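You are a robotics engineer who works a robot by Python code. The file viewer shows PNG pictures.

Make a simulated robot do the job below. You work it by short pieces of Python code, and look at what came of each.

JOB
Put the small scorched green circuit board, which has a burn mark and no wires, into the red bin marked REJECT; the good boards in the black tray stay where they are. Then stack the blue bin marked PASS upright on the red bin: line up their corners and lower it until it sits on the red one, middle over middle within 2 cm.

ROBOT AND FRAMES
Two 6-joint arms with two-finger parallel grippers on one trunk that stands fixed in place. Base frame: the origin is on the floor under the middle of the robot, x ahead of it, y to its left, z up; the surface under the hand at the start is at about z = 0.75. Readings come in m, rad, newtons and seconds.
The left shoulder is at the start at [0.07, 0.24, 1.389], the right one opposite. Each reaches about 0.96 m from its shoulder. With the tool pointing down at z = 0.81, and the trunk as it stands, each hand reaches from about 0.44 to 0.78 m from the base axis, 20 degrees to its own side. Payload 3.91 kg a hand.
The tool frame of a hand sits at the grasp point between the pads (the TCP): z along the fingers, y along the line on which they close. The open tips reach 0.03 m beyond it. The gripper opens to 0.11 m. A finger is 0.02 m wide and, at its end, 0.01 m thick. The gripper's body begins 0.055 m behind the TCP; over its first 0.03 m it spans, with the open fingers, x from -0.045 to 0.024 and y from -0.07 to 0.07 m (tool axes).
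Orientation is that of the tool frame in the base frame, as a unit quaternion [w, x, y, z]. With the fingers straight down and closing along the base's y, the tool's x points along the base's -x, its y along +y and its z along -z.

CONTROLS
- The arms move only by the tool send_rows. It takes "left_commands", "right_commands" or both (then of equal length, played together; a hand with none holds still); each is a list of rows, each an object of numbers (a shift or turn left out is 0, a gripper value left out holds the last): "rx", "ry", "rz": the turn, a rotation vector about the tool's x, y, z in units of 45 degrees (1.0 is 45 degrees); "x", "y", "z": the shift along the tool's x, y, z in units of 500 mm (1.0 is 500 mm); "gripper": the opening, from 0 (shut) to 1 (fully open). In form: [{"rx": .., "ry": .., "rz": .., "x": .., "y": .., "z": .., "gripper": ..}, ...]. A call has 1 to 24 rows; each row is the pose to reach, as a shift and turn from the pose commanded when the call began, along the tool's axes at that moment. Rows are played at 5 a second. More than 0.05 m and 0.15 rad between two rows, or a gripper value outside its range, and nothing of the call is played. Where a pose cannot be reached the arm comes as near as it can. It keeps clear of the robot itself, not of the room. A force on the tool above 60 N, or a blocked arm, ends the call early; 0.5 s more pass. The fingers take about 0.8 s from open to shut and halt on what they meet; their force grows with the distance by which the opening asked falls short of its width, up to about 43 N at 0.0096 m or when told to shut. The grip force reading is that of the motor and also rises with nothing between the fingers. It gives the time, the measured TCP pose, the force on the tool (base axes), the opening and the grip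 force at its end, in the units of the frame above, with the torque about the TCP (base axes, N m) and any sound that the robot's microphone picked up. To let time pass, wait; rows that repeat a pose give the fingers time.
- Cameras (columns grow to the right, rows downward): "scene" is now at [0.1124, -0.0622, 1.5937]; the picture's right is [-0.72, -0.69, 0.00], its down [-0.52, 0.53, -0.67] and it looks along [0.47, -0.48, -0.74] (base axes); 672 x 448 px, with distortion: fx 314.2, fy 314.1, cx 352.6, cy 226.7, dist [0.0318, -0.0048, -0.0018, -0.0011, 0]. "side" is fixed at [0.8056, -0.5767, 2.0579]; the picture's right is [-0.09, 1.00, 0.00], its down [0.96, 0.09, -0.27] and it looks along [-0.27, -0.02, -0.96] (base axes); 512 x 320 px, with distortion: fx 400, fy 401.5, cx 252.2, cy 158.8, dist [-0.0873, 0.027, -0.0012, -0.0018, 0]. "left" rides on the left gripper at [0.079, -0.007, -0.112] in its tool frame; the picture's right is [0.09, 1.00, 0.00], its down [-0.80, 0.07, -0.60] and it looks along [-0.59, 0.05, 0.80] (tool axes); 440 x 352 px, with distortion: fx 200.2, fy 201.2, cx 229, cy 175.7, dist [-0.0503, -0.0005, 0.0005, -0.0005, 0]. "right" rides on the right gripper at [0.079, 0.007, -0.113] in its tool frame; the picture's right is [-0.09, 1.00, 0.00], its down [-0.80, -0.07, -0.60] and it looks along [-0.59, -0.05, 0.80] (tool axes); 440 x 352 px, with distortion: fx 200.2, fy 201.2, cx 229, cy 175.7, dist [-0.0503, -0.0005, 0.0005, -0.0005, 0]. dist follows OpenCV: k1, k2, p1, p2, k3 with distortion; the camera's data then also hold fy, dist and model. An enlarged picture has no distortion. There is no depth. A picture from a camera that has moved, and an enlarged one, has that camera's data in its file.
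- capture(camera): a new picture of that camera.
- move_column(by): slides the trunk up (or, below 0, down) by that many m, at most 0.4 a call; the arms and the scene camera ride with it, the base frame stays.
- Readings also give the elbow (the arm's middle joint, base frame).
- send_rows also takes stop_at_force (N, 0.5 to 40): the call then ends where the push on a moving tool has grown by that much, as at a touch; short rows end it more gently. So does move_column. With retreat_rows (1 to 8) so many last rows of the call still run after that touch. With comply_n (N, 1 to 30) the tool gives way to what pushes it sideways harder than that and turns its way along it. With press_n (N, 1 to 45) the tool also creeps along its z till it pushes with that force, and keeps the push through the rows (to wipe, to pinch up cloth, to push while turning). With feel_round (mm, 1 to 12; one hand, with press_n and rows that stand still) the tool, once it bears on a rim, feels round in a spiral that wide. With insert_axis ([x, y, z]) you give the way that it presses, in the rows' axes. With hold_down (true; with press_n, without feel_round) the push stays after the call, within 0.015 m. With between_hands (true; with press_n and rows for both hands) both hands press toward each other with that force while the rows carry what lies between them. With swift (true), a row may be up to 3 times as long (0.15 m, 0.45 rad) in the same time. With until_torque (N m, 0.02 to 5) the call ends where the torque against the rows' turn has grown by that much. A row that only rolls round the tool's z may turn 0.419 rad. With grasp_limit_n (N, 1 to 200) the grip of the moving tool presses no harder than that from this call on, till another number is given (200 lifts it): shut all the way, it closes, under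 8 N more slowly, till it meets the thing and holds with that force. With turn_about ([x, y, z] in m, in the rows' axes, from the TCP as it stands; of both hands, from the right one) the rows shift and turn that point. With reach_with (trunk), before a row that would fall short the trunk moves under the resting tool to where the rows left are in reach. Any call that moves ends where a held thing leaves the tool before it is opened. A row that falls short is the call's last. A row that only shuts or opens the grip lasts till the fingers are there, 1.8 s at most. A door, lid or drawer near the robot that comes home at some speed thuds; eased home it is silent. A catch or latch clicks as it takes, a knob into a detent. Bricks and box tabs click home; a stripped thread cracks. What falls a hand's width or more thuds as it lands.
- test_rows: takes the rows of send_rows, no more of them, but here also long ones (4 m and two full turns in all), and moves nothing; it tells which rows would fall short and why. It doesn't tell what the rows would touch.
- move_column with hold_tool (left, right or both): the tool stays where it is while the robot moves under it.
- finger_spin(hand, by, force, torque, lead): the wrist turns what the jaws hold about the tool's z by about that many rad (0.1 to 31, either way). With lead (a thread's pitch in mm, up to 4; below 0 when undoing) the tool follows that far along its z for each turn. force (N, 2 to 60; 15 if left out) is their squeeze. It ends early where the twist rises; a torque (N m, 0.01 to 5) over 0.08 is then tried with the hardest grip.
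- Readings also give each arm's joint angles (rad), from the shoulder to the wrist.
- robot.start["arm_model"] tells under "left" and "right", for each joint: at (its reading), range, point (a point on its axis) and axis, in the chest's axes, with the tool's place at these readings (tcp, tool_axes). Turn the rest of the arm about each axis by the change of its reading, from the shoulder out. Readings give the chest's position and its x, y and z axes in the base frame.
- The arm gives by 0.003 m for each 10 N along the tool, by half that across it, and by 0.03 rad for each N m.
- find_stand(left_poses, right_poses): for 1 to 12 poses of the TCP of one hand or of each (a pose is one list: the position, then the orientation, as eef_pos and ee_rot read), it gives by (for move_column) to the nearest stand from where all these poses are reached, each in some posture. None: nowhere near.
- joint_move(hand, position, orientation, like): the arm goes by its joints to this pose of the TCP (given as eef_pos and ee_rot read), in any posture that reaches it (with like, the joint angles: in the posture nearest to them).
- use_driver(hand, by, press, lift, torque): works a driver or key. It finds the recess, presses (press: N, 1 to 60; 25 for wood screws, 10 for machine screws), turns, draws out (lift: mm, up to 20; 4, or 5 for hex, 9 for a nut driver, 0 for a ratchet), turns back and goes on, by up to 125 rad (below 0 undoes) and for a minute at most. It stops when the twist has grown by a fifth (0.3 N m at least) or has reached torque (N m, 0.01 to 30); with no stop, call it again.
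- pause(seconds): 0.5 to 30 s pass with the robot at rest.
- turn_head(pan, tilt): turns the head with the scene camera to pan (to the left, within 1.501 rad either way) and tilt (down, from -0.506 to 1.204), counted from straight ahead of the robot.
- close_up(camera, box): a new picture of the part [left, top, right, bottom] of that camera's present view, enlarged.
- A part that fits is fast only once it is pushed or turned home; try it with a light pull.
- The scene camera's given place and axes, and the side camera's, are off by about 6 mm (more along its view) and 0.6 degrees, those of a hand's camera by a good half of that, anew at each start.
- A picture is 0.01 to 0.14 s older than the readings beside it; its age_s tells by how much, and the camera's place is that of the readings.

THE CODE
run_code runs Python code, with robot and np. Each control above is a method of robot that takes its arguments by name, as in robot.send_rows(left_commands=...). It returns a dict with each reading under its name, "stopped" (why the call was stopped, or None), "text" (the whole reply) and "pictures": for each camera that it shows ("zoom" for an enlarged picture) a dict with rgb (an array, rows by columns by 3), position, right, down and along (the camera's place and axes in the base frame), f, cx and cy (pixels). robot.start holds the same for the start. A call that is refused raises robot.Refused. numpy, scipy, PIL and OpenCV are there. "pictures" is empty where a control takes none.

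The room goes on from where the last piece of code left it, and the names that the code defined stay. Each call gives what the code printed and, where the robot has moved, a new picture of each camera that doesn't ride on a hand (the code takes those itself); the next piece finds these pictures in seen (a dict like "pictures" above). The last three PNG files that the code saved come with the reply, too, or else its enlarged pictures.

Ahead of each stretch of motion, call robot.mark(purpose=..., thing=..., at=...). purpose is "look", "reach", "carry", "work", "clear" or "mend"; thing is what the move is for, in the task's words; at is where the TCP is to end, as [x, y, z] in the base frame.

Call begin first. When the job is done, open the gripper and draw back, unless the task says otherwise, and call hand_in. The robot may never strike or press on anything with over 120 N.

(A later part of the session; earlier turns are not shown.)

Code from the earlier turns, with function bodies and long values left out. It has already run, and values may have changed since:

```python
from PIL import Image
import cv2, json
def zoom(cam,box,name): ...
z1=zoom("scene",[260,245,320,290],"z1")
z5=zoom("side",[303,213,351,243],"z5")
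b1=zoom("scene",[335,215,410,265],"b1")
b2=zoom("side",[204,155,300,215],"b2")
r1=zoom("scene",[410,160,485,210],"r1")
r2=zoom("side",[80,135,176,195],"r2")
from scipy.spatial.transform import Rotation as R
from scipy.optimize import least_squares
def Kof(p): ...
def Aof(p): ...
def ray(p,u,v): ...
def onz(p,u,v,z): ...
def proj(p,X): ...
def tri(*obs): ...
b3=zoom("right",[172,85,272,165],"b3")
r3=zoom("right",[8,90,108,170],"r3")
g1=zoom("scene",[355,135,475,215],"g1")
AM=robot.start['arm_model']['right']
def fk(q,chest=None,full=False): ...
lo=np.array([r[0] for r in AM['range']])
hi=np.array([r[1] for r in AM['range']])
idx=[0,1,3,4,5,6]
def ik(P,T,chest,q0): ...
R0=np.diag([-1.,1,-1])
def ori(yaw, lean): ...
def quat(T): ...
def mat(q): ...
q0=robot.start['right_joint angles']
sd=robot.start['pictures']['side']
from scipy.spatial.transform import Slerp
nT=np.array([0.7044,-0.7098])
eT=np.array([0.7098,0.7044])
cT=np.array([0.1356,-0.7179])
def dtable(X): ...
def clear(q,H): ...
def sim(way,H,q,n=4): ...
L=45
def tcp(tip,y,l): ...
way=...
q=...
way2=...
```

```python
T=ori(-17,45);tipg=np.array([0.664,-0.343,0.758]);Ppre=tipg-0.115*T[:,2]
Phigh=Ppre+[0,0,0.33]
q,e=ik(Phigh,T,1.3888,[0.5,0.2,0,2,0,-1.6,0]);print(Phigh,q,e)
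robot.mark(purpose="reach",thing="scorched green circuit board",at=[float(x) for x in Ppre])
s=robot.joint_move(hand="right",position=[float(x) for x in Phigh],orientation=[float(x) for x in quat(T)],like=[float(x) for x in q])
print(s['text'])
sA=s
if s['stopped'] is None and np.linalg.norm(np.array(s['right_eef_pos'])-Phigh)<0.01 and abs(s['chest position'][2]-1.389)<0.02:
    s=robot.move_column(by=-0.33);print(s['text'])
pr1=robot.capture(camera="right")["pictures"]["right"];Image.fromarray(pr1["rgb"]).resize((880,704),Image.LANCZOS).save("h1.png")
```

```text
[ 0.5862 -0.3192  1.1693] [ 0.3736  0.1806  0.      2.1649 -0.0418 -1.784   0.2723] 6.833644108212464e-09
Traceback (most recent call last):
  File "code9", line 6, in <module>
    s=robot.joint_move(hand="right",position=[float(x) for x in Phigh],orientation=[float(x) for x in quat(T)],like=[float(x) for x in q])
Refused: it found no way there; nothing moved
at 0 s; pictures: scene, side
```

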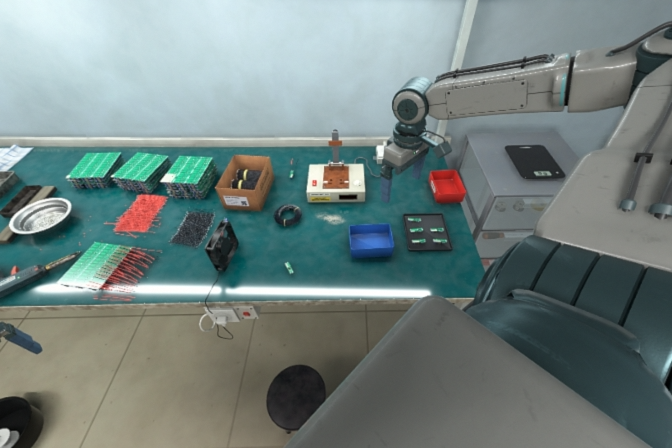

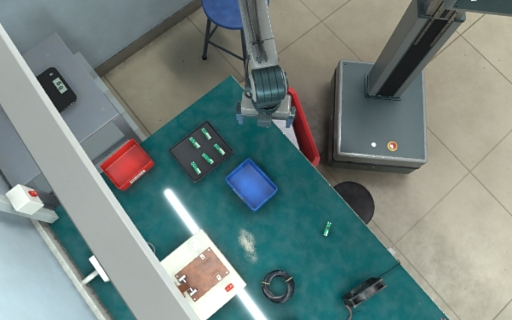

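```python
q0=np.array(robot.start['right_joint angles'])
for a in np.linspace(0,1,9):
    P_,T_=fk(q0+(q-q0)*a);print(P_,T_[:,2])
CP=np.array(robot.start['right_eef_pos']);CT=mat(robot.start['right_ee_rot'])
def mkrows(poses,grips=None):
    rows=[]
    for i,(P,T) in enumerate(poses):
        d=CT.T@(np.array(P)-CP)/0.5;r=R.from_matrix(CT.T@T).as_rotvec()/(np.pi/4)
        row=dict(x=float(d[0]),y=float(d[1]),z=float(d[2]),rx=float(r[0]),ry=float(r[1]),rz=float(r[2]))
        if grips is not None: row['gripper']=float(grips[i] if np.ndim(grips) else grips)
        rows.append(row)
    return rows
def ease(n):
    t=np.arange(1,n+1)/n;return 0.35*t+0.65*(3*t*t-2*t**3)
def line(P,T,n,P0=None,T0=None):
    P0=CP if P0 is None else P0;T0=CT if T0 is None else T0
    sl=Slerp([0,1],R.from_matrix([T0,T]))
    return [(P0+(np.array(P)-P0)*s,sl(min(1,s)).as_matrix()) for s in ease(n)]
poses=line(Phigh,T,11)
print(robot.test_rows(right_commands=mkrows(poses))['text'])
qq=q0.copy();qq[1]=1.45
for P_,T_ in poses:
    qq,e=ik(P_,T_,1.3888,qq);print(qq,round(e,4))
qq=q0.copy()
for P_,T_ in poses:
    qq,e=ik(P_,T_,1.3888,qq);print(qq,round(e,4))
```

```text
[ 0.4351 -0.5715  1.1163] [ 0.0011 -0.0011 -1.    ]
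[ 0.4385 -0.5609  1.0901] [ 0.0799 -0.0164 -0.9967]
[ 0.4526 -0.5405  1.0695] [ 0.1733 -0.0354 -0.9842]
[ 0.475  -0.5121  1.0581] [ 0.276  -0.0579 -0.9594]
[ 0.5024 -0.4776  1.0582] [ 0.3807 -0.0837 -0.9209]
[ 0.5309 -0.4393  1.0705] [ 0.4792 -0.1129 -0.8704]
[ 0.5565 -0.3991  1.0946] [ 0.5643 -0.1448 -0.8128]
[ 0.5758 -0.3587  1.1286] [ 0.6307 -0.1774 -0.7555]
[ 0.5862 -0.3192  1.1693] [ 0.6762 -0.2067 -0.7071]
right hand would fall short: row 8, 9, 10, 11 (row 8: joint 2 at its end (1 is at the shoulder); short by 0.018 m and 0.052 rad; another posture of the arm reaches the last pose; with reach_with the robot looks for a place from which the rows are in reach)
[-0.0334  1.3508  0.      1.8542  1.337  -1.5675  0.2895] 0.0
[ 0.018   1.288   0.      1.9     1.2663 -1.5953  0.3486] 0.0
[ 0.0816  1.1982  0.      1.9546  1.1674 -1.6397  0.4132] 0.0
[ 0.1495  1.0833  0.      2.0116  1.0415 -1.6985  0.4691] 0.0
[ 0.2143  0.9469  0.      2.0651  0.89   -1.7647  0.5023] 0.0
[ 0.27    0.7951  0.      2.1098  0.7152 -1.8258  0.5025] 0.0
[ 0.3132  0.6375  0.      2.1424  0.5247 -1.8664  0.4684] 0.0
[ 0.3429  0.4855  0.      2.1615  0.3347 -1.8756  0.4114] 0.0
[ 0.3607  0.3516  0.      2.1689  0.1665 -1.8546  0.3505] 0.0
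[ 0.3698  0.247   0.      2.1683  0.0377 -1.8174  0.3017] 0.0
[ 0.3736  0.1806  0.      2.1649 -0.0418 -1.784   0.2723] 0.0
[-0.4149  1.7908  0.      1.8542  1.6429 -1.0801  0.3299] 0.0
[-0.4486  1.8537  0.      1.9     1.6282 -0.9766  0.4274] 0.0
[-0.494   1.9435  0.      1.9547  1.5886 -0.843   0.573 ] 0.0
[-0.5472  2.0584  0.      2.0117  1.4991 -0.6962  0.7863] 0.0
[-0.6035  2.195   0.      2.0652  1.323  -0.5626  1.1008] 0.0
[-0.658   2.3468  0.      2.1099  1.0388 -0.4786  1.5357] 0.0
[-0.7066  2.5046  0.      2.1425  0.7206 -0.4696  2.0128] 0.0
[-0.7241  2.5656  0.      2.17    0.4543 -0.5096  2.344 ] 0.0133
[-0.7286  2.5656  0.      2.1913  0.2512 -0.56    2.5438] 0.0331
[-0.7342  2.5656  0.      2.2038  0.1183 -0.6057  2.6692] 0.0491
[-0.7384  2.5656  0.      2.2099  0.0436 -0.6363  2.7372] 0.0596
at 0 s; pictures: scene, side
```

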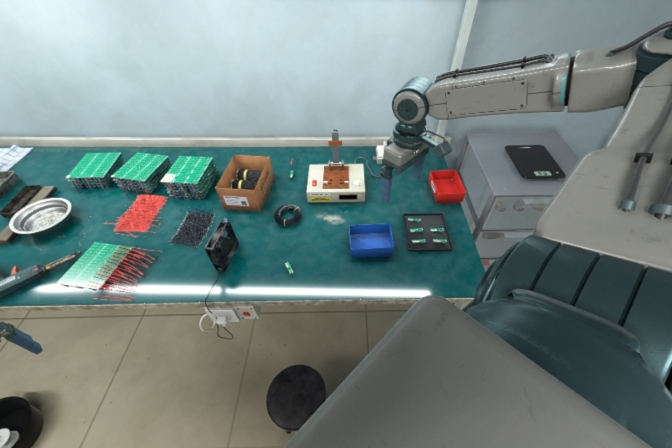

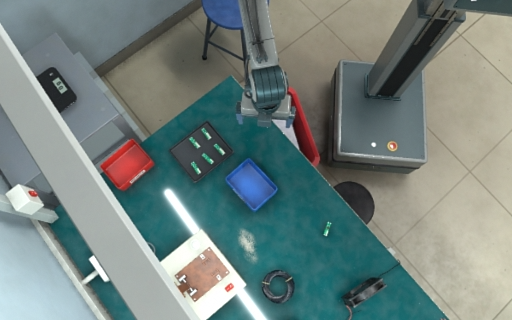

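```python
for zz in (1.19,1.20,1.21,1.22,1.23):
    Phigh=np.array([0.595,-0.322,zz]);q,e=ik(Phigh,T,1.3888,[0.5,0.2,0,2,0,-1.6,0])
    sink=1.1163-min(fk(q0+(q-q0)*a)[0][2] for a in np.linspace(0,1,21));print(zz,q,sink)
    if sink<0.044: break
Ppre=Phigh-[0,0,0.33]
robot.mark(purpose="reach",thing="scorched green circuit board",at=[float(x) for x in Ppre])
s=robot.joint_move(hand="right",position=[float(x) for x in Phigh],orientation=[float(x) for x in quat(T)],like=[float(x) for x in q])
print(s['text'])
sA=s
if s['stopped'] is None and np.linalg.norm(np.array(s['right_eef_pos'])-Phigh)<0.01 and abs(s['chest position'][2]-1.389)<0.02:
    s=robot.move_column(by=-0.33);print(s['text'])
pr1=robot.capture(camera="right")["pictures"]["right"];Image.fromarray(pr1["rgb"]).resize((880,704),Image.LANCZOS).save("h1.png")
```

```text
1.19 [ 0.4337  0.1891  0.      2.1497 -0.0301 -1.8276  0.2661] 0.05046434160255875
1.2 [ 0.4565  0.1903  0.      2.1543 -0.0277 -1.8545  0.2622] 0.04675802578045363
1.21 [ 0.4798  0.1913  0.      2.1581 -0.0256 -1.8811  0.2582] 0.043031227400978755
Traceback (most recent call last):
  File "code11", line 8, in <module>
    s=robot.joint_move(hand="right",position=[float(x) for x in Phigh],orientation=[float(x) for x in quat(T)],like=[float(x) for x in q])
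Refused: it found no way there; nothing moved
at 0 s; pictures: scene, side
```

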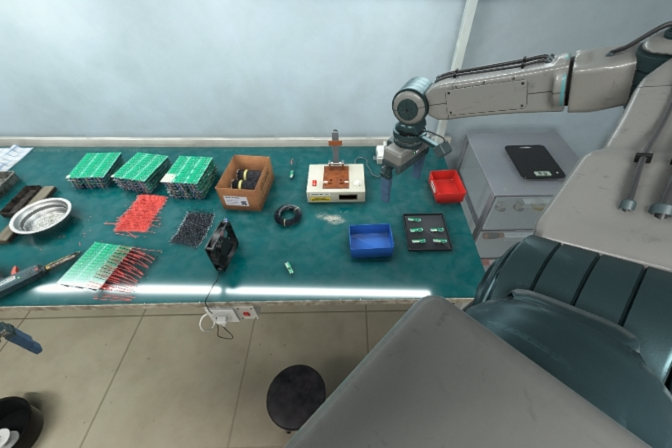

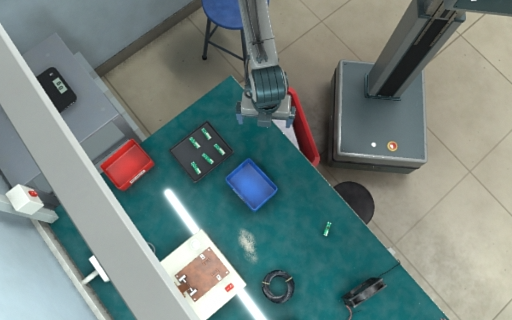

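```python
s=None
for zz in (1.14,1.11,1.08,1.05,1.02,0.98,0.92):
    Phigh=np.array([0.595,-0.322,zz]);q,e=ik(Phigh,T,1.3888,[0.5,0.2,0,2,0,-1.6,0])
    sink=min(zz,1.1163)-min(fk(q0+(q-q0)*a)[0][2] for a in np.linspace(0,1,21));print(zz,q,sink)
    robot.mark(purpose="reach",thing="scorched green circuit board",at=[float(x) for x in Phigh])
    try:
        s=robot.joint_move(hand="right",position=[float(x) for x in Phigh],orientation=[float(x) for x in quat(T)],like=[float(x) for x in q]);break
    except robot.Refused as ex: print(ex)
if s: print(s['text'])
```

```text
1.14 [ 0.3275  0.1806  0.      2.1158 -0.0444 -1.6899  0.2835] 0.07101902506490809
it found no way there; nothing moved
1.11 [ 0.2711  0.1738  0.      2.0868 -0.0546 -1.6057  0.2928] 0.07846211526485991
it found no way there; nothing moved
1.08 [ 0.2205  0.1661  0.      2.0516 -0.0655 -1.5211  0.3017] 0.06342573651886974
it found no way there; nothing moved
1.05 [ 0.176   0.1578  0.      2.0105 -0.0769 -1.4365  0.3106] 0.04966615118158191
it found no way there; nothing moved
1.02 [ 0.1379  0.1492  0.      1.9636 -0.0888 -1.3523  0.3195] 0.03728204041455441
it found no way there; nothing moved
0.98 [ 0.0968  0.1375  0.      1.8923 -0.1053 -1.2411  0.3322] 0.02358591949824973
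t: 4.9
left_eef_pos: [0.7244, 0.2394, 0.9949]
left_ee_rot: [-0.001, 0.0, 1.0, 0.001]
left_force: [0.2, 0.5, -0.2]
left_moment: [0.0, 0.01, 0.0]
left_finger_gap: 0.1101
left_gripper_force: 0.1
left_joint angles: [0.768, 0.0, 0.0, 1.079, -0.002, -1.847, 0.0]
left_elbow: [0.3721, 0.2373, 1.107]
right_eef_pos: [0.5949, -0.3212, 0.9797]
right_ee_rot: [0.38, 0.134, 0.914, -0.057]
right_force: [0.1, 0.9, 0.2]
right_moment: [0.01, 0.02, -0.02]
right_finger_gap: 0.11
right_gripper_force: 0.1
right_joint angles: [0.093, 0.138, 0.0, 1.906, -0.103, -1.246, 0.33]
right_elbow: [0.1264, -0.2976, 0.9858]
trunk travel left (down, up): [-0.884, 0.056]
chest position: [0.005, 0.0001, 1.3894]
chest axes: [[1.0, 0.0, -0.0031], [0.0, 1.0, 0.0003], [0.0031, -0.0003, 1.0]]
head pan, tilt: [-0.803, 0.831]
at 5 s; pictures: scene, side
```

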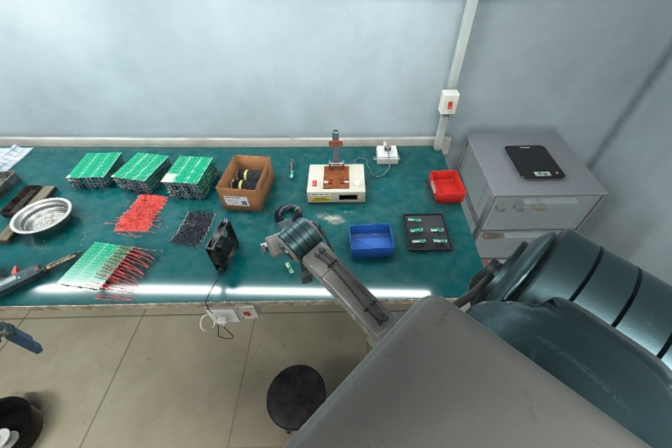

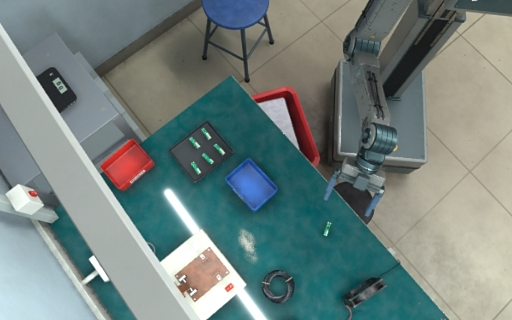

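```python
def zoomat(cam,X,w,name,ref=None):
    ref=ref or robot.capture(camera=cam)["pictures"][cam]
    Hh,W=ref['rgb'].shape[:2];h=w*Hh/W
    u,v=proj(ref,X)[0];l=int(np.clip(u-w/2,0,W-w));t=int(np.clip(v-h/2,0,Hh-h))
    p=robot.close_up(camera=cam,box=[l,t,int(l+w),int(t+h)])["pictures"]["zoom"]
    if name:
        im=Image.fromarray(p['rgb'])
        if cam!='scene': im=im.resize((im.width*2,im.height*2),Image.LANCZOS)
        im.save(name+'.png')
    return p
BRD=np.array([0.659,-0.342,0.76])
hz1=zoomat('right',BRD,80,'hz1')
CP=np.array(s['right_eef_pos']);CT=mat(s['right_ee_rot'])
print(robot.test_rows(right_commands=mkrows(line([0.64,-0.39,1.22],T,8)))['text'])
robot.mark(purpose="reach",thing="scorched green circuit board",at=[0.595,-0.322,0.83])
s=robot.move_column(by=-0.15);print(s['text'])
pr1=robot.capture(camera="right")["pictures"]["right"];Image.fromarray(pr1["rgb"]).resize((880,704),Image.LANCZOS).save("h1.png")
hz2=zoomat('right',BRD,80,'hz2',pr1)
```

```text
every row is in reach
t: 7.5
left_eef_pos: [0.7235, 0.2389, 0.8453]
left_ee_rot: [-0.001, 0.0, 1.0, 0.001]
left_force: [0.3, 0.8, 0.6]
left_moment: [0.04, -0.01, 0.0]
left_finger_gap: 0.1101
left_gripper_force: 0.0
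left_joint angles: [0.77, -0.002, 0.0, 1.08, -0.002, -1.848, 0.0]
left_elbow: [0.369, 0.2408, 0.9578]
right_eef_pos: [0.5946, -0.3218, 0.8307]
right_ee_rot: [0.379, 0.135, 0.914, -0.057]
right_force: [-0.5, 0.3, -0.5]
right_moment: [-0.01, -0.02, 0.0]
right_finger_gap: 0.11
right_gripper_force: 0.1
right_joint angles: [0.093, 0.138, 0.0, 1.909, -0.103, -1.25, 0.328]
right_elbow: [0.1302, -0.2963, 0.8349]
trunk travel left (down, up): [-0.734, 0.206]
chest position: [0.0048, 0.0001, 1.2371]
chest axes: [[1.0, 0.0, -0.0028], [0.0, 1.0, 0.0002], [0.0028, -0.0002, 1.0]]
head pan, tilt: [-0.803, 0.831]
at 7 s; pictures: scene, side, hz1.png, h1.png, hz2.png
```

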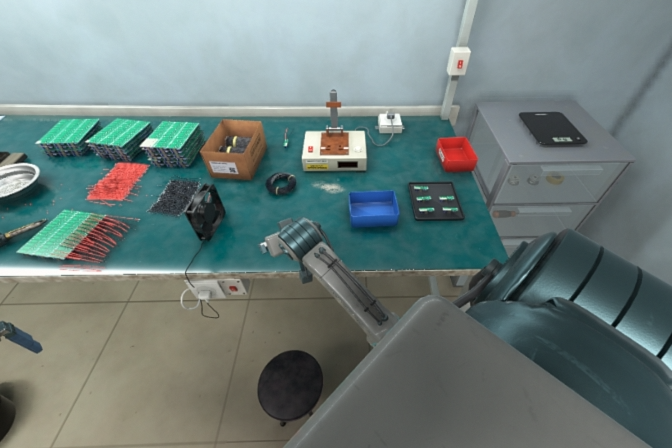

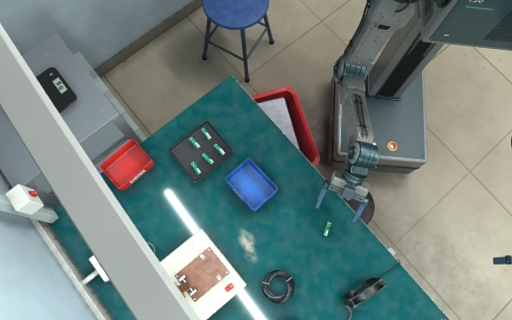

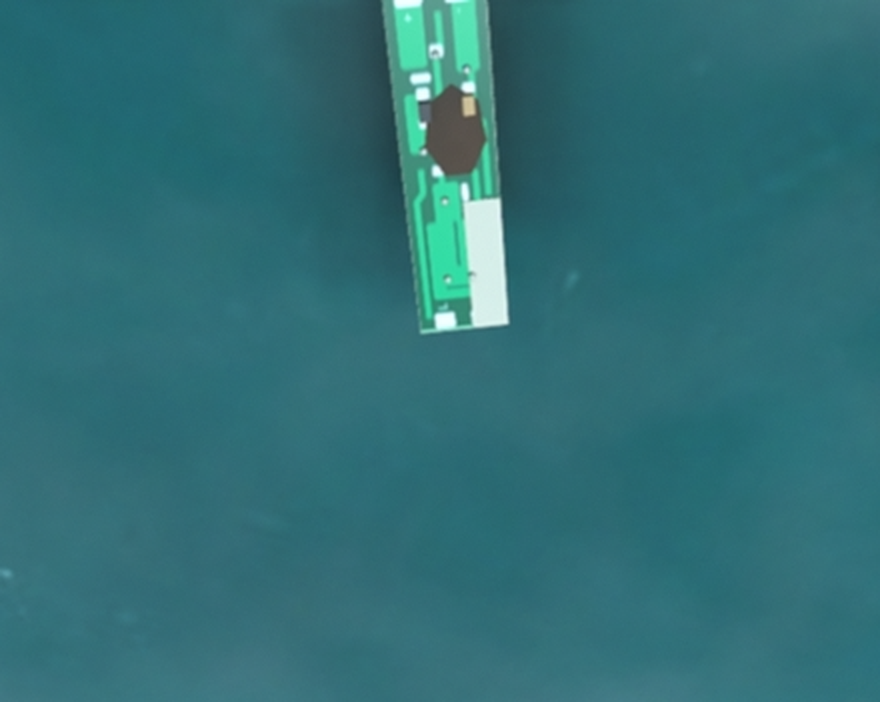

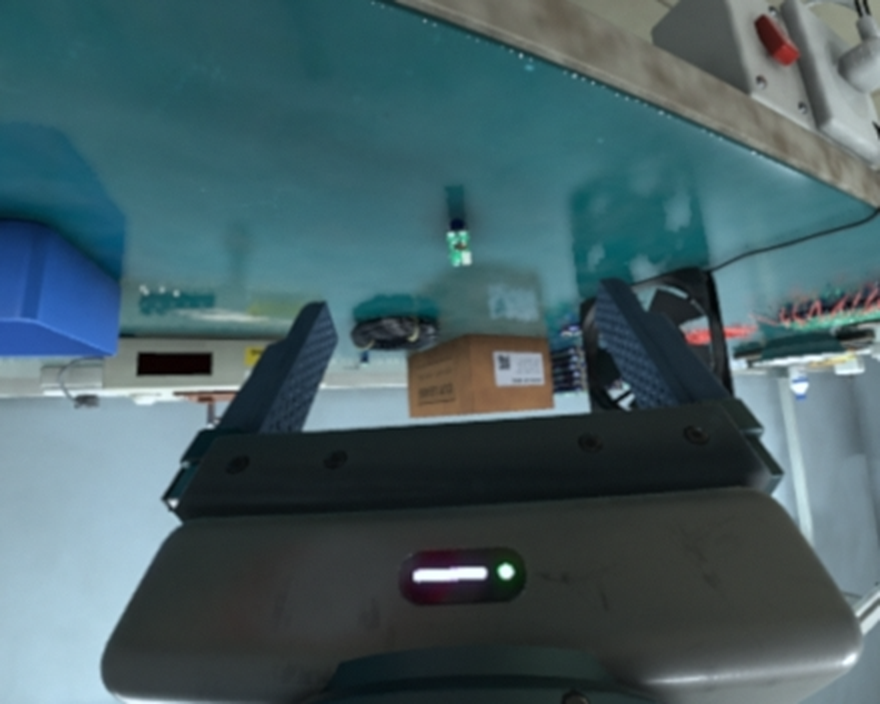

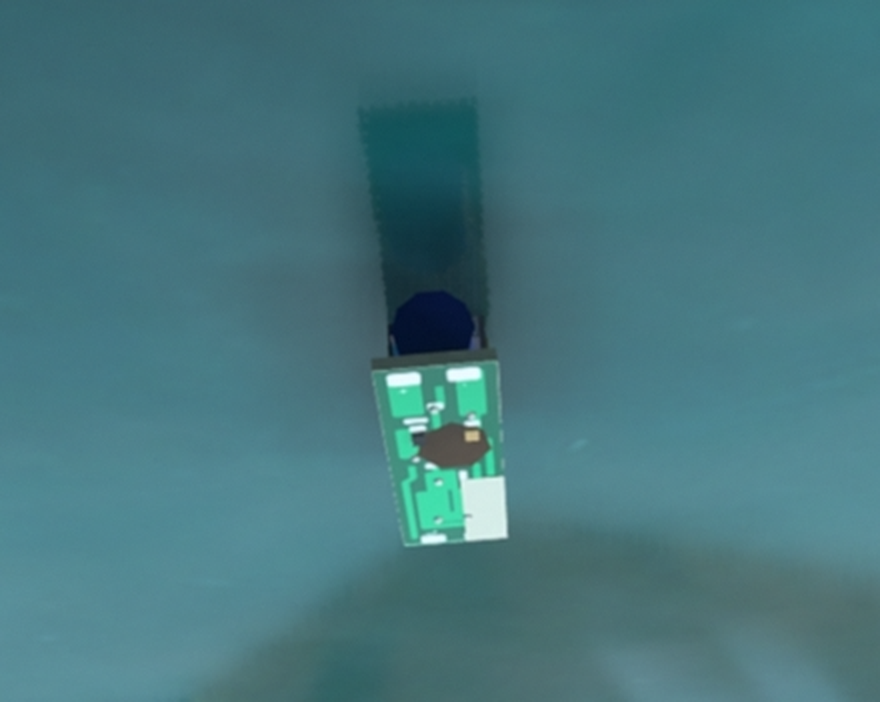

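```python
h=lambda a:((a[0]-.5)/2,(a[1]-.5)/2)
for a,b,c,d in [((508,324),(507,538),(285,182),(252,243)),((421,334),(405,546),(319,168),(214,229)),((469,107),(472,436),(327,245),(275,148)),((499,199),(503,477),(304,222),(269,190))]:
    print(tri((hz1,*h(a)),(hz2,*h(b))),tri((z5,*d),(hz2,*h(b))),tri((z1,*c),(hz2,*h(b))))
for z in (0.758,0.762,0.766):
    print(z,[onz(hz2,*h(a),z) for a in [(507,538),(405,546),(372,370),(497,361)]])
# fingertips in tool frame
CP=np.array(s['right_eef_pos']);CT=mat(s['right_ee_rot'])
im=cv2.resize(pr1['rgb'],None,fx=4,fy=4,interpolation=cv2.INTER_CUBIC)
for y in (-0.055,0.055):
    for x in (-0.01,0.01):
        for z in (0.03,0):
            u,v=proj(pr1,CP+CT@[x,y,z])[0];cv2.circle(im,(int(u*4+2),int(v*4+2)),3,(255,255,0),-1)
Image.fromarray(im[400:950,400:1500]).save('ft.png')
f1=zoomat('right',CP+CT@[0,-0.055,0.02],80,None,pr1);f2=zoomat('right',CP+CT@[0,0.055,0.02],80,None,pr1)
ims=[]
for f,y in((f1,-0.055),(f2,0.055)):
    im=np.ascontiguousarray(f['rgb']).copy()
    for x in (-0.01,0.01):
        for z in (0.03,0.01):
            u,v=proj(f,CP+CT@[x,y,z])[0];cv2.circle(im,(int(u),int(v)),2,(255,255,0),-1)
    ims.append(im)
Image.fromarray(np.hstack(ims)).resize((1320,526),Image.LANCZOS).save('ft2.png')
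sz1=zoomat('side',[0.62,-0.33,0.80],96,'sz1')
sPre=s
```

```text
(array([ 0.69  , -0.3463,  0.7672]), [0.0001, 0.0001]) (array([ 0.6821, -0.3464,  0.7696]), [0.0026, 0.0026]) (array([ 0.673 , -0.3378,  0.7737]), [0.003, 0.003])
(array([ 0.6868, -0.3574,  0.7671]), [0.0002, 0.0002]) (array([ 0.6791, -0.3576,  0.7694]), [0.003, 0.003]) (array([ 0.6691, -0.3481,  0.7742]), [0.0026, 0.0026])
(array([ 0.661 , -0.3402,  0.7675]), [0.0001, 0.0001]) (array([ 0.653 , -0.3404,  0.7703]), [0.0028, 0.0028]) (array([ 0.643 , -0.3313,  0.7755]), [0.0029, 0.0029])
(array([ 0.6734, -0.3411,  0.767 ]), [0.0001, 0.0001]) (array([ 0.6657, -0.3416,  0.7695]), [0.0028, 0.0028]) (array([ 0.656 , -0.3324,  0.7743]), [0.0032, 0.0032])
0.758 [array([ 0.7132, -0.3533,  0.758 ]), array([ 0.7095, -0.3655,  0.758 ]), array([ 0.6616, -0.3505,  0.758 ]), array([ 0.6656, -0.3384,  0.758 ])]
0.762 [array([ 0.7031, -0.3502,  0.762 ]), array([ 0.6995, -0.3619,  0.762 ]), array([ 0.6536, -0.3475,  0.762 ]), array([ 0.6575, -0.3359,  0.762 ])]
0.766 [array([ 0.693 , -0.3471,  0.766 ]), array([ 0.6895, -0.3582,  0.766 ]), array([ 0.6456, -0.3445,  0.766 ]), array([ 0.6493, -0.3334,  0.766 ])]
at 7 s; pictures: ft.png, ft2.png, sz1.png
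```

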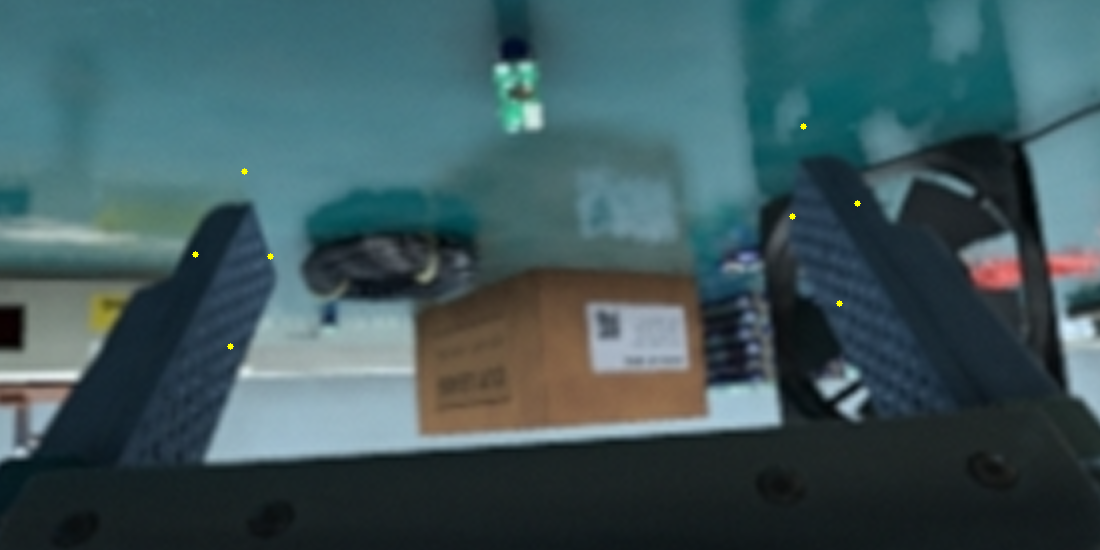

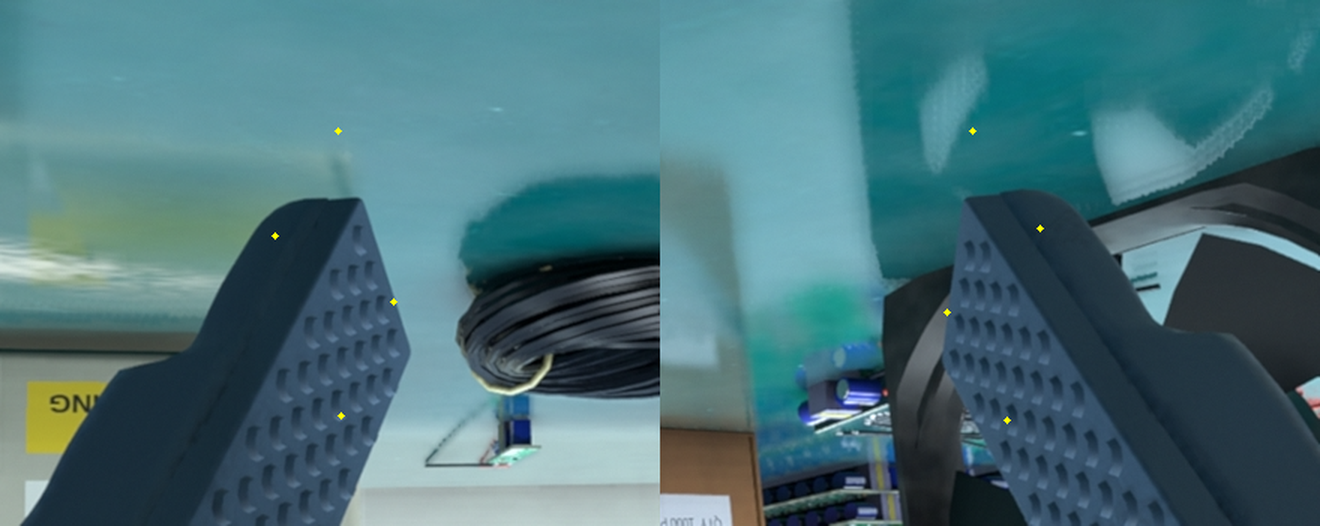

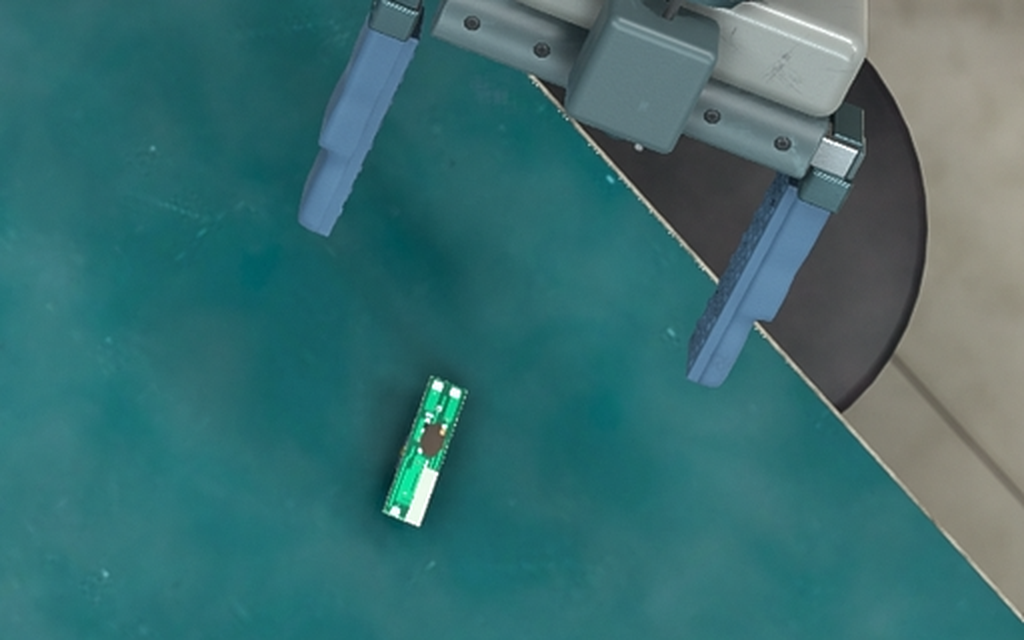

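```python
def corr(p,e):
    A=Aof(p);U,_,Vt=np.linalg.svd(A);A=U@Vt
    q=dict(p);q['position']=np.array(p['position'])+A.T@e[:3];A2=R.from_rotvec(e[3:]).as_matrix().T@A
    q['right'],q['down'],q['along']=A2;return q
def fproj(p,X):
    c=(np.atleast_2d(X)-p['position'])@Aof(p).T
    return c[:,:2]/c[:,2:]*p['f']+[p['cx'],p['cy']]
OBS=[]
def add(name,*l):
    for cam,p,uv,sg in l: OBS.append((name,cam,p,np.array(uv,float),sg))
for n,(a,b,c,d) in zip(['c0','c1','c2','c3'],[((508,324),(507,538),(285,182),(252,243)),((421,334),(405,546),(319,168),(214,229)),((469,107),(472,436),(327,245),(275,148)),((499,199),(503,477),(304,222),(269,190))]):
    add(n,('right',hz1,h(a),2),('right',hz2,h(b),2),('scene',z1,c,2),('side',z5,d,2))
add('c4',('right',hz2,h((372,370)),2),('scene',z1,(371,270),2),('side',z5,(263,92),2))
add('c5',('right',hz2,h((497,361)),2),('scene',z1,(336,286),2),('side',z5,(299,105),2))
for n,(a,b,c) in enumerate([((132,96),(268,289),(266,335)),((485,79),(118,127),(66,205)),((525,285),(238,19),(168,50)),((152,305),(389,178),(380,209))]):
    add('b%d'%n,('scene',b1,a,3),('side',b2,b,2.5),('right',b3,c,2))
for n,(a,b,c) in enumerate([((188,101),(209,281),(272,323)),((407,92),(110,165),(95,246)),((499,290),(279,25),(116,69)),((268,304),(383,135),(315,171))]):
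    add('r%d'%n,('scene',r1,a,3),('side',r2,b,2.5),('right',r3,c,2))
P0=np.array(robot.start['right_eef_pos']);T0=mat(robot.start['right_ee_rot'])
FO=[('right',f1,(360/1.5,198/1.5),1.5,CP,CT,1,-1),('right',f1,(410/1.5,352/1.5),1.5,CP,CT,-1,-1),('right',f2,(306/1.5,198/1.5),1.5,CP,CT,1,1),('right',f2,(284/1.5,366/1.5),1.5,CP,CT,-1,1),
('side',sz1,(344,189),2,CP,CT,-1,1),('side',sz1,(164.5,118),2,CP,CT,-1,-1),('scene',g1,(321,232),2,P0,T0,-1,-1),('scene',g1,(353,248),2,P0,T0,1,-1)]
def bundle():
    names=sorted({o[0] for o in OBS});ci={'scene':0,'side':6,'right':12}
    X0=[tri(*[(o[2],*o[3]) for o in OBS if o[0]==n])[0] for n in names]
    sig=np.r_[[.005,.005,.008,.008,.008,.008]*2,[.003,.003,.005,.005,.005,.005],0.001,0.002,0.0005]
    def f(x):
        r=list(x[:21]/sig)
        for n,cam,p,uv,sg in OBS:
            i=names.index(n);r+=list((fproj(corr(p,x[ci[cam]:ci[cam]+6]),x[21+3*i:24+3*i])[0]-uv)/sg)
        for cam,p,uv,sg,P,T_,sx,sy in FO:
            X=P+T_@[sx*(0.01+x[18]),sy*(0.055+x[20]),0.03+x[19]]
            r+=list((fproj(corr(p,x[ci[cam]:ci[cam]+6]),X)[0]-uv)/sg)
        return np.array(r)
    so=least_squares(f,np.r_[np.zeros(21),np.ravel(X0)],x_scale=0.003)
    x=so.x;sd_=np.sqrt(np.diag(np.linalg.inv(so.jac.T@so.jac)))
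    print('rms',np.sqrt(np.mean(so.fun**2)),'max',np.abs(so.fun).max());print(so.fun[-16:])
    E={k:x[v:v+6] for k,v in ci.items()};print(E,x[18:21],sd_[18:24])
    PT={n:x[21+3*i:24+3*i] for i,n in enumerate(names)}
    for n in names: print(n,PT[n])
    return E,PT
E,PT=bundle()
# table height from the mirror image of the board's near edge
hc=corr(hz2,E['right'])
for n,uv in (('c4',(360,108)),('c5',(476,98))):
    o,r=ray(hc,*h(uv));t=((PT[n]-o)[:2]@r[:2])/(r[:2]@r[:2]);m=o+t*r;print(n,m,(m[2]+PT[n][2])/2)
```

```text
rms 0.3980619975276038 max 1.5190317664959396
[-0.009  -0.5607  0.0488  0.3289  0.1024  0.6616 -0.2541 -0.5523 -0.5354 -0.5458  0.5541 -0.4502 -1.0753 -0.627   0.3459  0.8268]
{'scene': array([-0.002 , -0.0023,  0.0075,  0.0017,  0.0032, -0.0002]), 'side': array([ 0.0011,  0.0003, -0.0006, -0.0023,  0.0016, -0.0031]), 'right': array([-0.0017, -0.0046, -0.0062,  0.0017,  0.0045,  0.0014])} [-0.0003 -0.0008  0.0006] [0.0001 0.0013 0.0003 0.0013 0.0011 0.0023]
b0 [ 0.6243 -0.5826  0.7988]
b1 [ 0.5337 -0.6822  0.7988]
b2 [ 0.4603 -0.6166  0.7969]
b3 [ 0.5506 -0.5161  0.7973]
c0 [ 0.683  -0.3437  0.7634]
c1 [ 0.6799 -0.355   0.7632]
c2 [ 0.6538 -0.3378  0.7639]
c3 [ 0.6665 -0.3388  0.7631]
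c4 [ 0.6368 -0.3418  0.7631]
c5 [ 0.6398 -0.3305  0.7634]
r0 [ 0.5977 -1.024   0.7978]
r1 [ 0.5303 -1.0992  0.7988]
r2 [ 0.4296 -1.0102  0.7978]
r3 [ 0.4952 -0.9329  0.7984]
c4 [ 0.637  -0.3413  0.7369] 0.7499876214771298
c5 [ 0.6398 -0.3307  0.7372] 0.7502943834350551
at 7 s; pictures: none, as the robot has not moved
```

```python
def brief(s):
    print('t',s['t'],'stop',s['stopped'],'pos',np.array(s['right_eef_pos']),'rot',np.array(s['right_ee_rot']),'F',s['right_force'],'M',s['right_moment'],'gap',s['right_finger_gap'],'gf',s['right_gripper_force'],'q',s['right_joint angles'],'chest',s['chest position'][2])
    for l in s['text'].split('\n'):
        if not l.startswith(('left_','right_','t:','trunk','chest','head')): print('  >',l)
def play(poses,grips=None,**kw):
    global CP,CT,s
    s=robot.send_rows(right_commands=mkrows(poses,grips),**kw)
    if s['stopped'] is None: CP,CT=np.array(poses[-1][0]),poses[-1][1]
    else: CP,CT=np.array(s['right_eef_pos']),mat(s['right_ee_rot'])
    brief(s);return s
fl=lambda P:[float(x) for x in P]
T=ori(-17,45);Pg=tcp([0.6667,-0.3448,0.7595],-17,45)
robot.mark(purpose="reach",thing="scorched green circuit board",at=fl(Pg))
play(line(Pg,T,7),[0.8,0.6,0.45,0.33,0.28,0.28,0.28]);print(Pg)
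hz3=zoomat('right',[0.66,-0.343,0.762],110,'hz3');sz2=zoomat('side',[0.66,-0.343,0.762],64,'sz2')
```

```text
t 9.4 stop None pos [ 0.6467 -0.3392  0.7798] rot [ 0.376  0.139  0.914 -0.058] F [-0.3, 0.3, 0.1] M [0.0, 0.01, -0.01] gap 0.0308 gf 0.1 q [0.183, 0.145, 0.0, 1.649, -0.103, -1.086, 0.344] chest 1.2374
  > right joints allow a turn about the tool's z of: [2.618, -3.316]
[ 0.6464 -0.3386  0.7807]
at 9 s; pictures: scene, side, hz3.png, sz2.png
```

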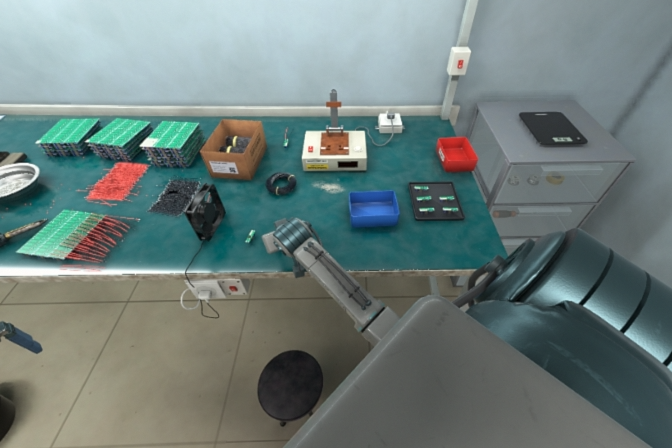

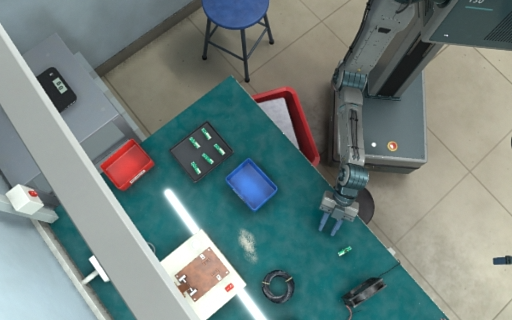

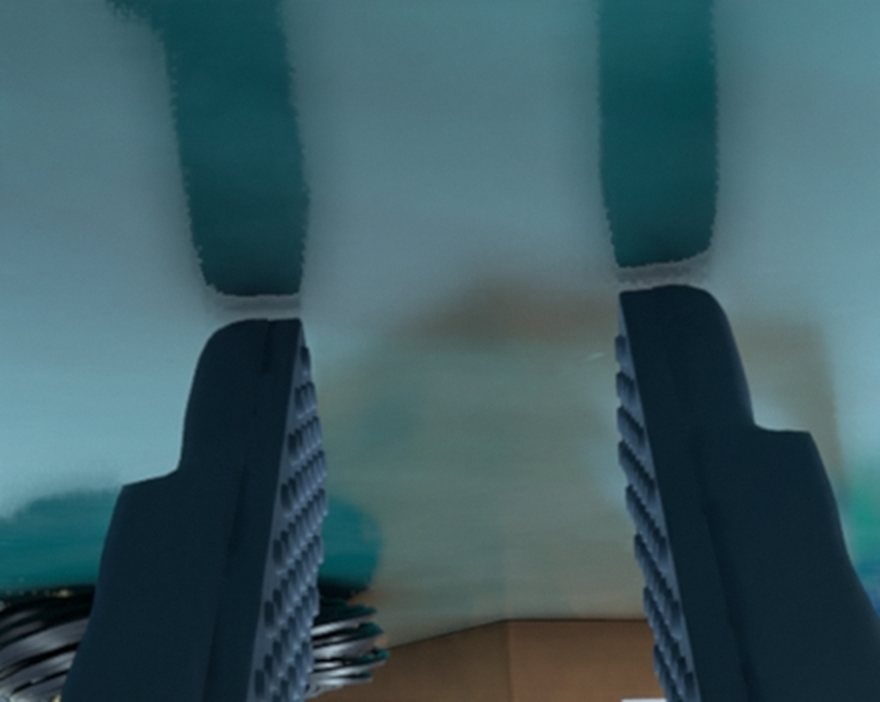

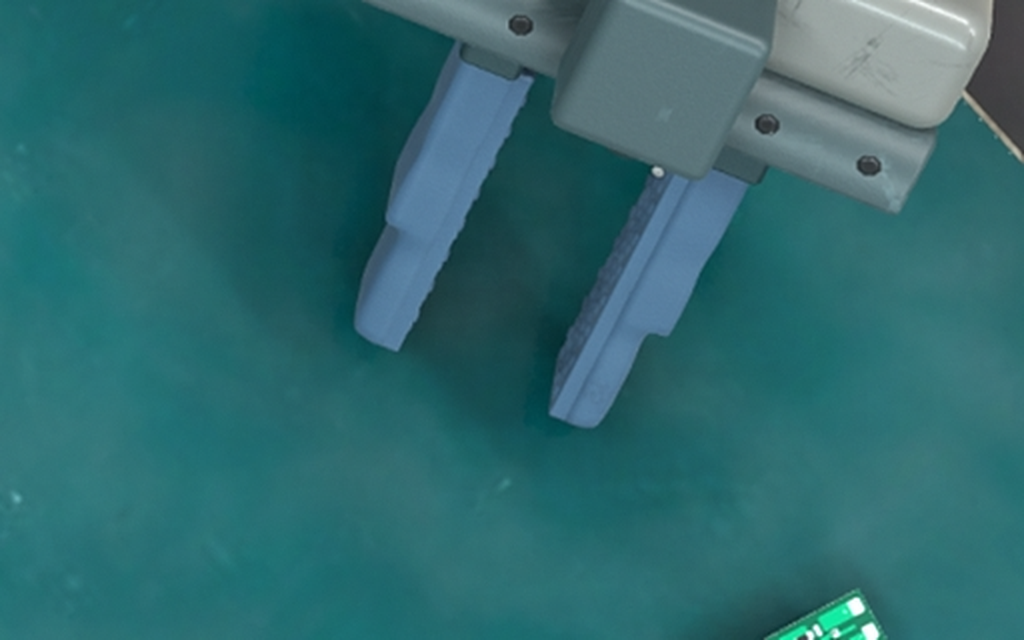

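```python
sd=seen['side'];B2=onz(corr(sd,E['side']),345,251,0.763);print(B2)
z6=zoomat('side',B2,48,'z6');z7=zoomat('scene',B2,60,'z7')
pr2=robot.capture(camera="right")["pictures"]["right"];Image.fromarray(pr2["rgb"]).resize((880,704),Image.LANCZOS).save("h2.png")
print([onz(corr(sd,E['side']),*a,0.80) for a in [(345,300),(383,279),(350,310),(388,288)]])
```

```text
[ 0.7254 -0.2822  0.763 ]
[array([ 0.8734, -0.2843,  0.8   ]), array([ 0.8027, -0.1693,  0.8   ]), array([ 0.9012, -0.2678,  0.8   ]), array([ 0.8283, -0.1531,  0.8   ])]
at 9 s; pictures: z6.png, z7.png, h2.png
```

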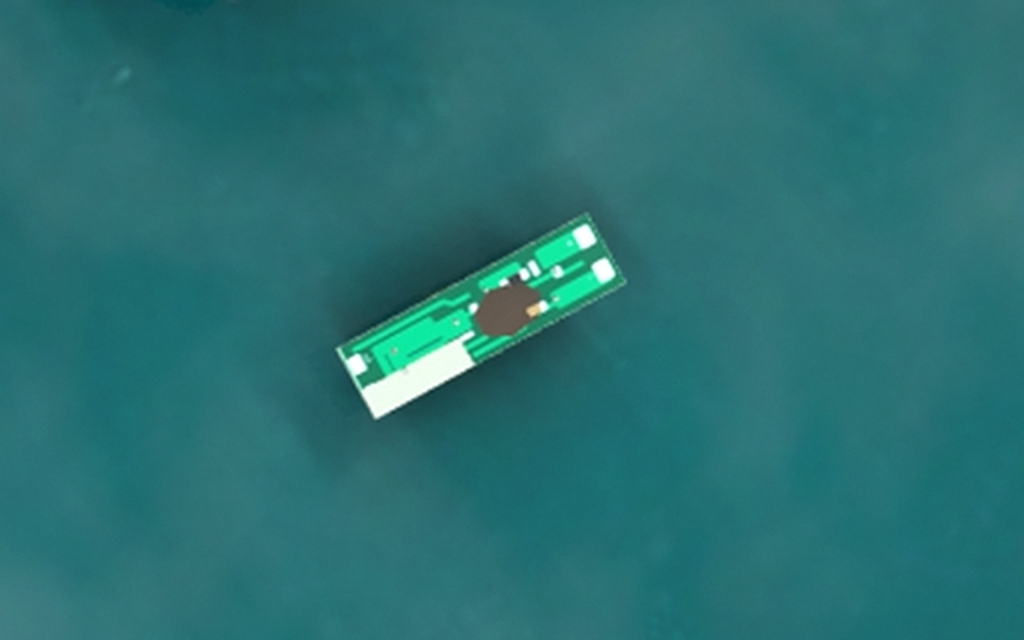

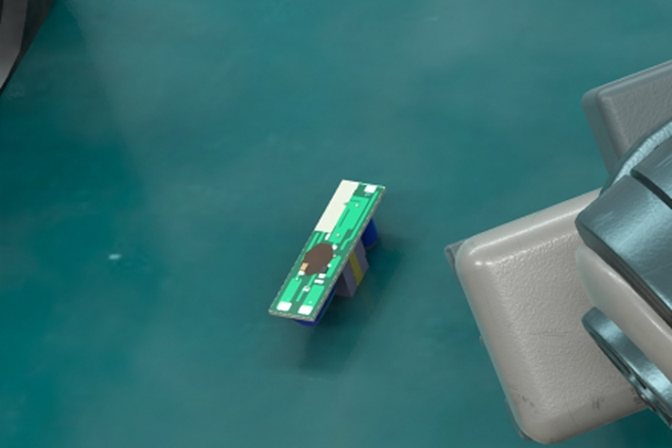

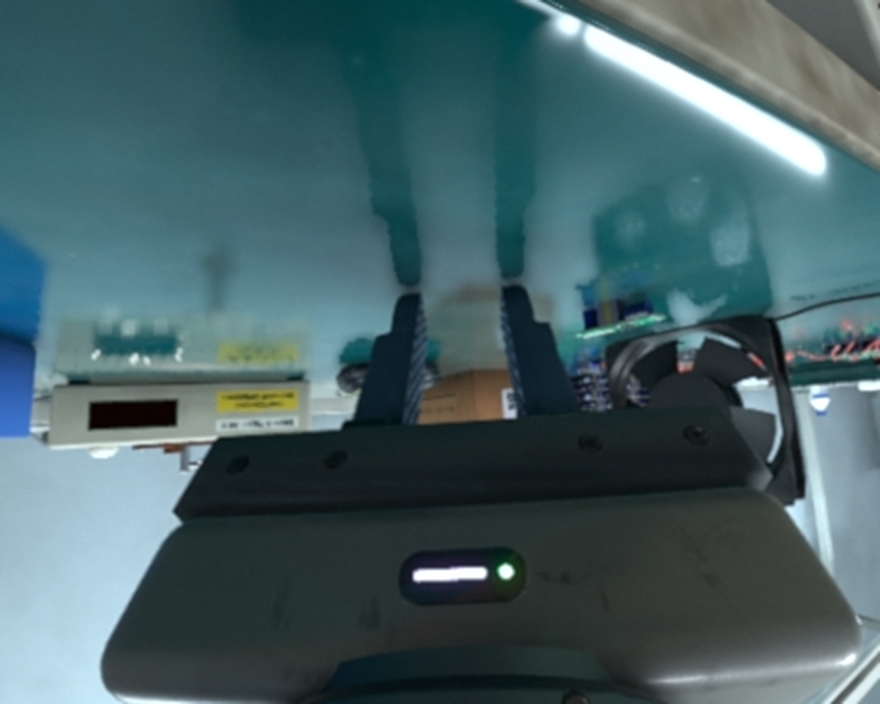

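```python
cs=np.array([onz(corr(z6,E['side']),*h(a),0.7633) for a in [(376,419),(336,349),(587,212),(627,282)]]);print(cs)
cs2=np.array([onz(corr(z7,E['scene']),*a,0.7633) for a in [(343,180),(386,186),(315,320),(269,313)]]);print(cs2)
Bc=(cs.mean(0)+cs2.mean(0))/2;d=(cs[0]+cs[1]-cs[2]-cs[3]);yawB=np.degrees(np.arctan2(d[1],d[0]));print(Bc,yawB)
fz=zoomat('side',[0.75,-0.26,0.80],176,'fz');fz2=zoomat('scene',[0.75,-0.26,0.80],180,'fz2')
```

```text
[[ 0.7422 -0.2989  0.7633]
 [ 0.7323 -0.3053  0.7633]
 [ 0.7082 -0.2676  0.7633]
 [ 0.7182 -0.2611  0.7633]]
[[ 0.7412 -0.2987  0.7633]
 [ 0.7316 -0.3052  0.7633]
 [ 0.7068 -0.2674  0.7633]
 [ 0.7169 -0.2608  0.7633]]
[ 0.7247 -0.2831  0.7633] -57.46400468031499
at 9 s; pictures: fz.png, fz2.png
```

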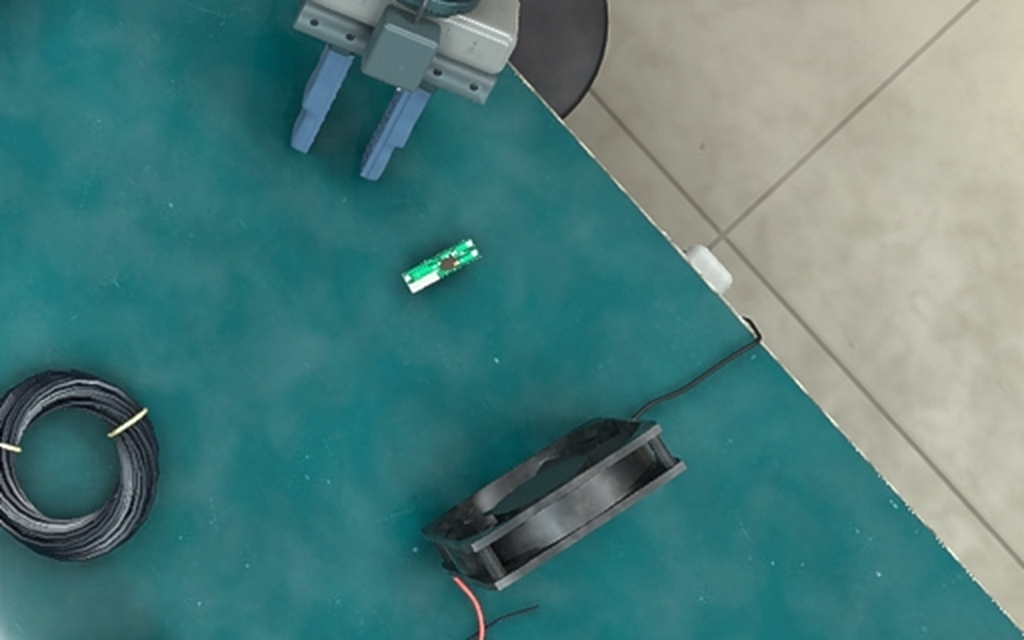

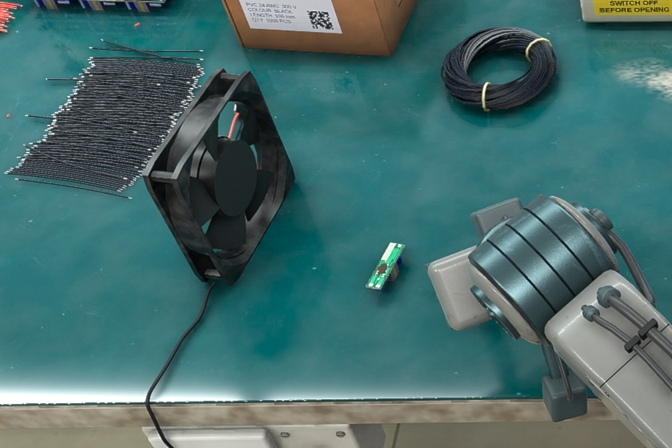

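```python
from scipy.interpolate import PchipInterpolator
def path(keys,n,tip=False,ez=True):
    # keys: (s,x,y,z,yaw,lean)
    k=np.array(keys,float);f=PchipInterpolator(k[:,0],k[:,1:]);out=[]
    for u in (ease(n) if ez else np.arange(1,n+1)/n):
        v=f(min(u,1));out.append((tcp(v[:3],v[3],v[4]) if tip else v[:3],ori(v[3],v[4])))
    return out
def check(poses):
    pp=[(CP,CT)]+poses
    print('max step',max(np.linalg.norm(a[0]-b[0]) for a,b in zip(pp[:-1],pp[1:])),max(R.from_matrix(a[1].T@b[1]).magnitude() for a,b in zip(pp[:-1],pp[1:])))
    t=robot.test_rows(right_commands=mkrows(poses))['text'];print(t);return t.startswith('every row')
hd=lambda y:np.array([np.cos(np.radians(y)),np.sin(np.radians(y)),0])
tg=Bc+0.006*hd(yawB);tg[2]=0.7603
poses=path([(0,0.6667,-0.3448,0.7595,-17,45),(0.2,0.671,-0.338,0.785,-23,45),(0.5,0.700,-0.304,0.797,-43,45),(0.78,tg[0]-0.004,tg[1]+0.005,0.786,yawB+1,45),(1,*tg,yawB,45)],11,tip=True)
if check(poses):
    robot.mark(purpose="mend",thing="scorched green circuit board",at=fl(poses[-1][0]))
    play(poses,0.32);print(poses[-1][0])
    hz3=zoomat('right',Bc,110,'hz3');sz2=zoomat('side',Bc,64,'sz2')
```

```text
max step 0.024226059566267083 0.15339788475446833
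every row is in reach
Traceback (most recent call last):
  File "code19", line 18, in <module>
    play(poses,0.32);print(poses[-1][0])
    ~~~~^^^^^^^^^^^^
  File "code16", line 8, in play
    s=robot.send_rows(right_commands=mkrows(poses,grips),**kw)
Refused: row 5 steps farther than a row can; nothing moved
at 9 s; pictures: scene, side
```

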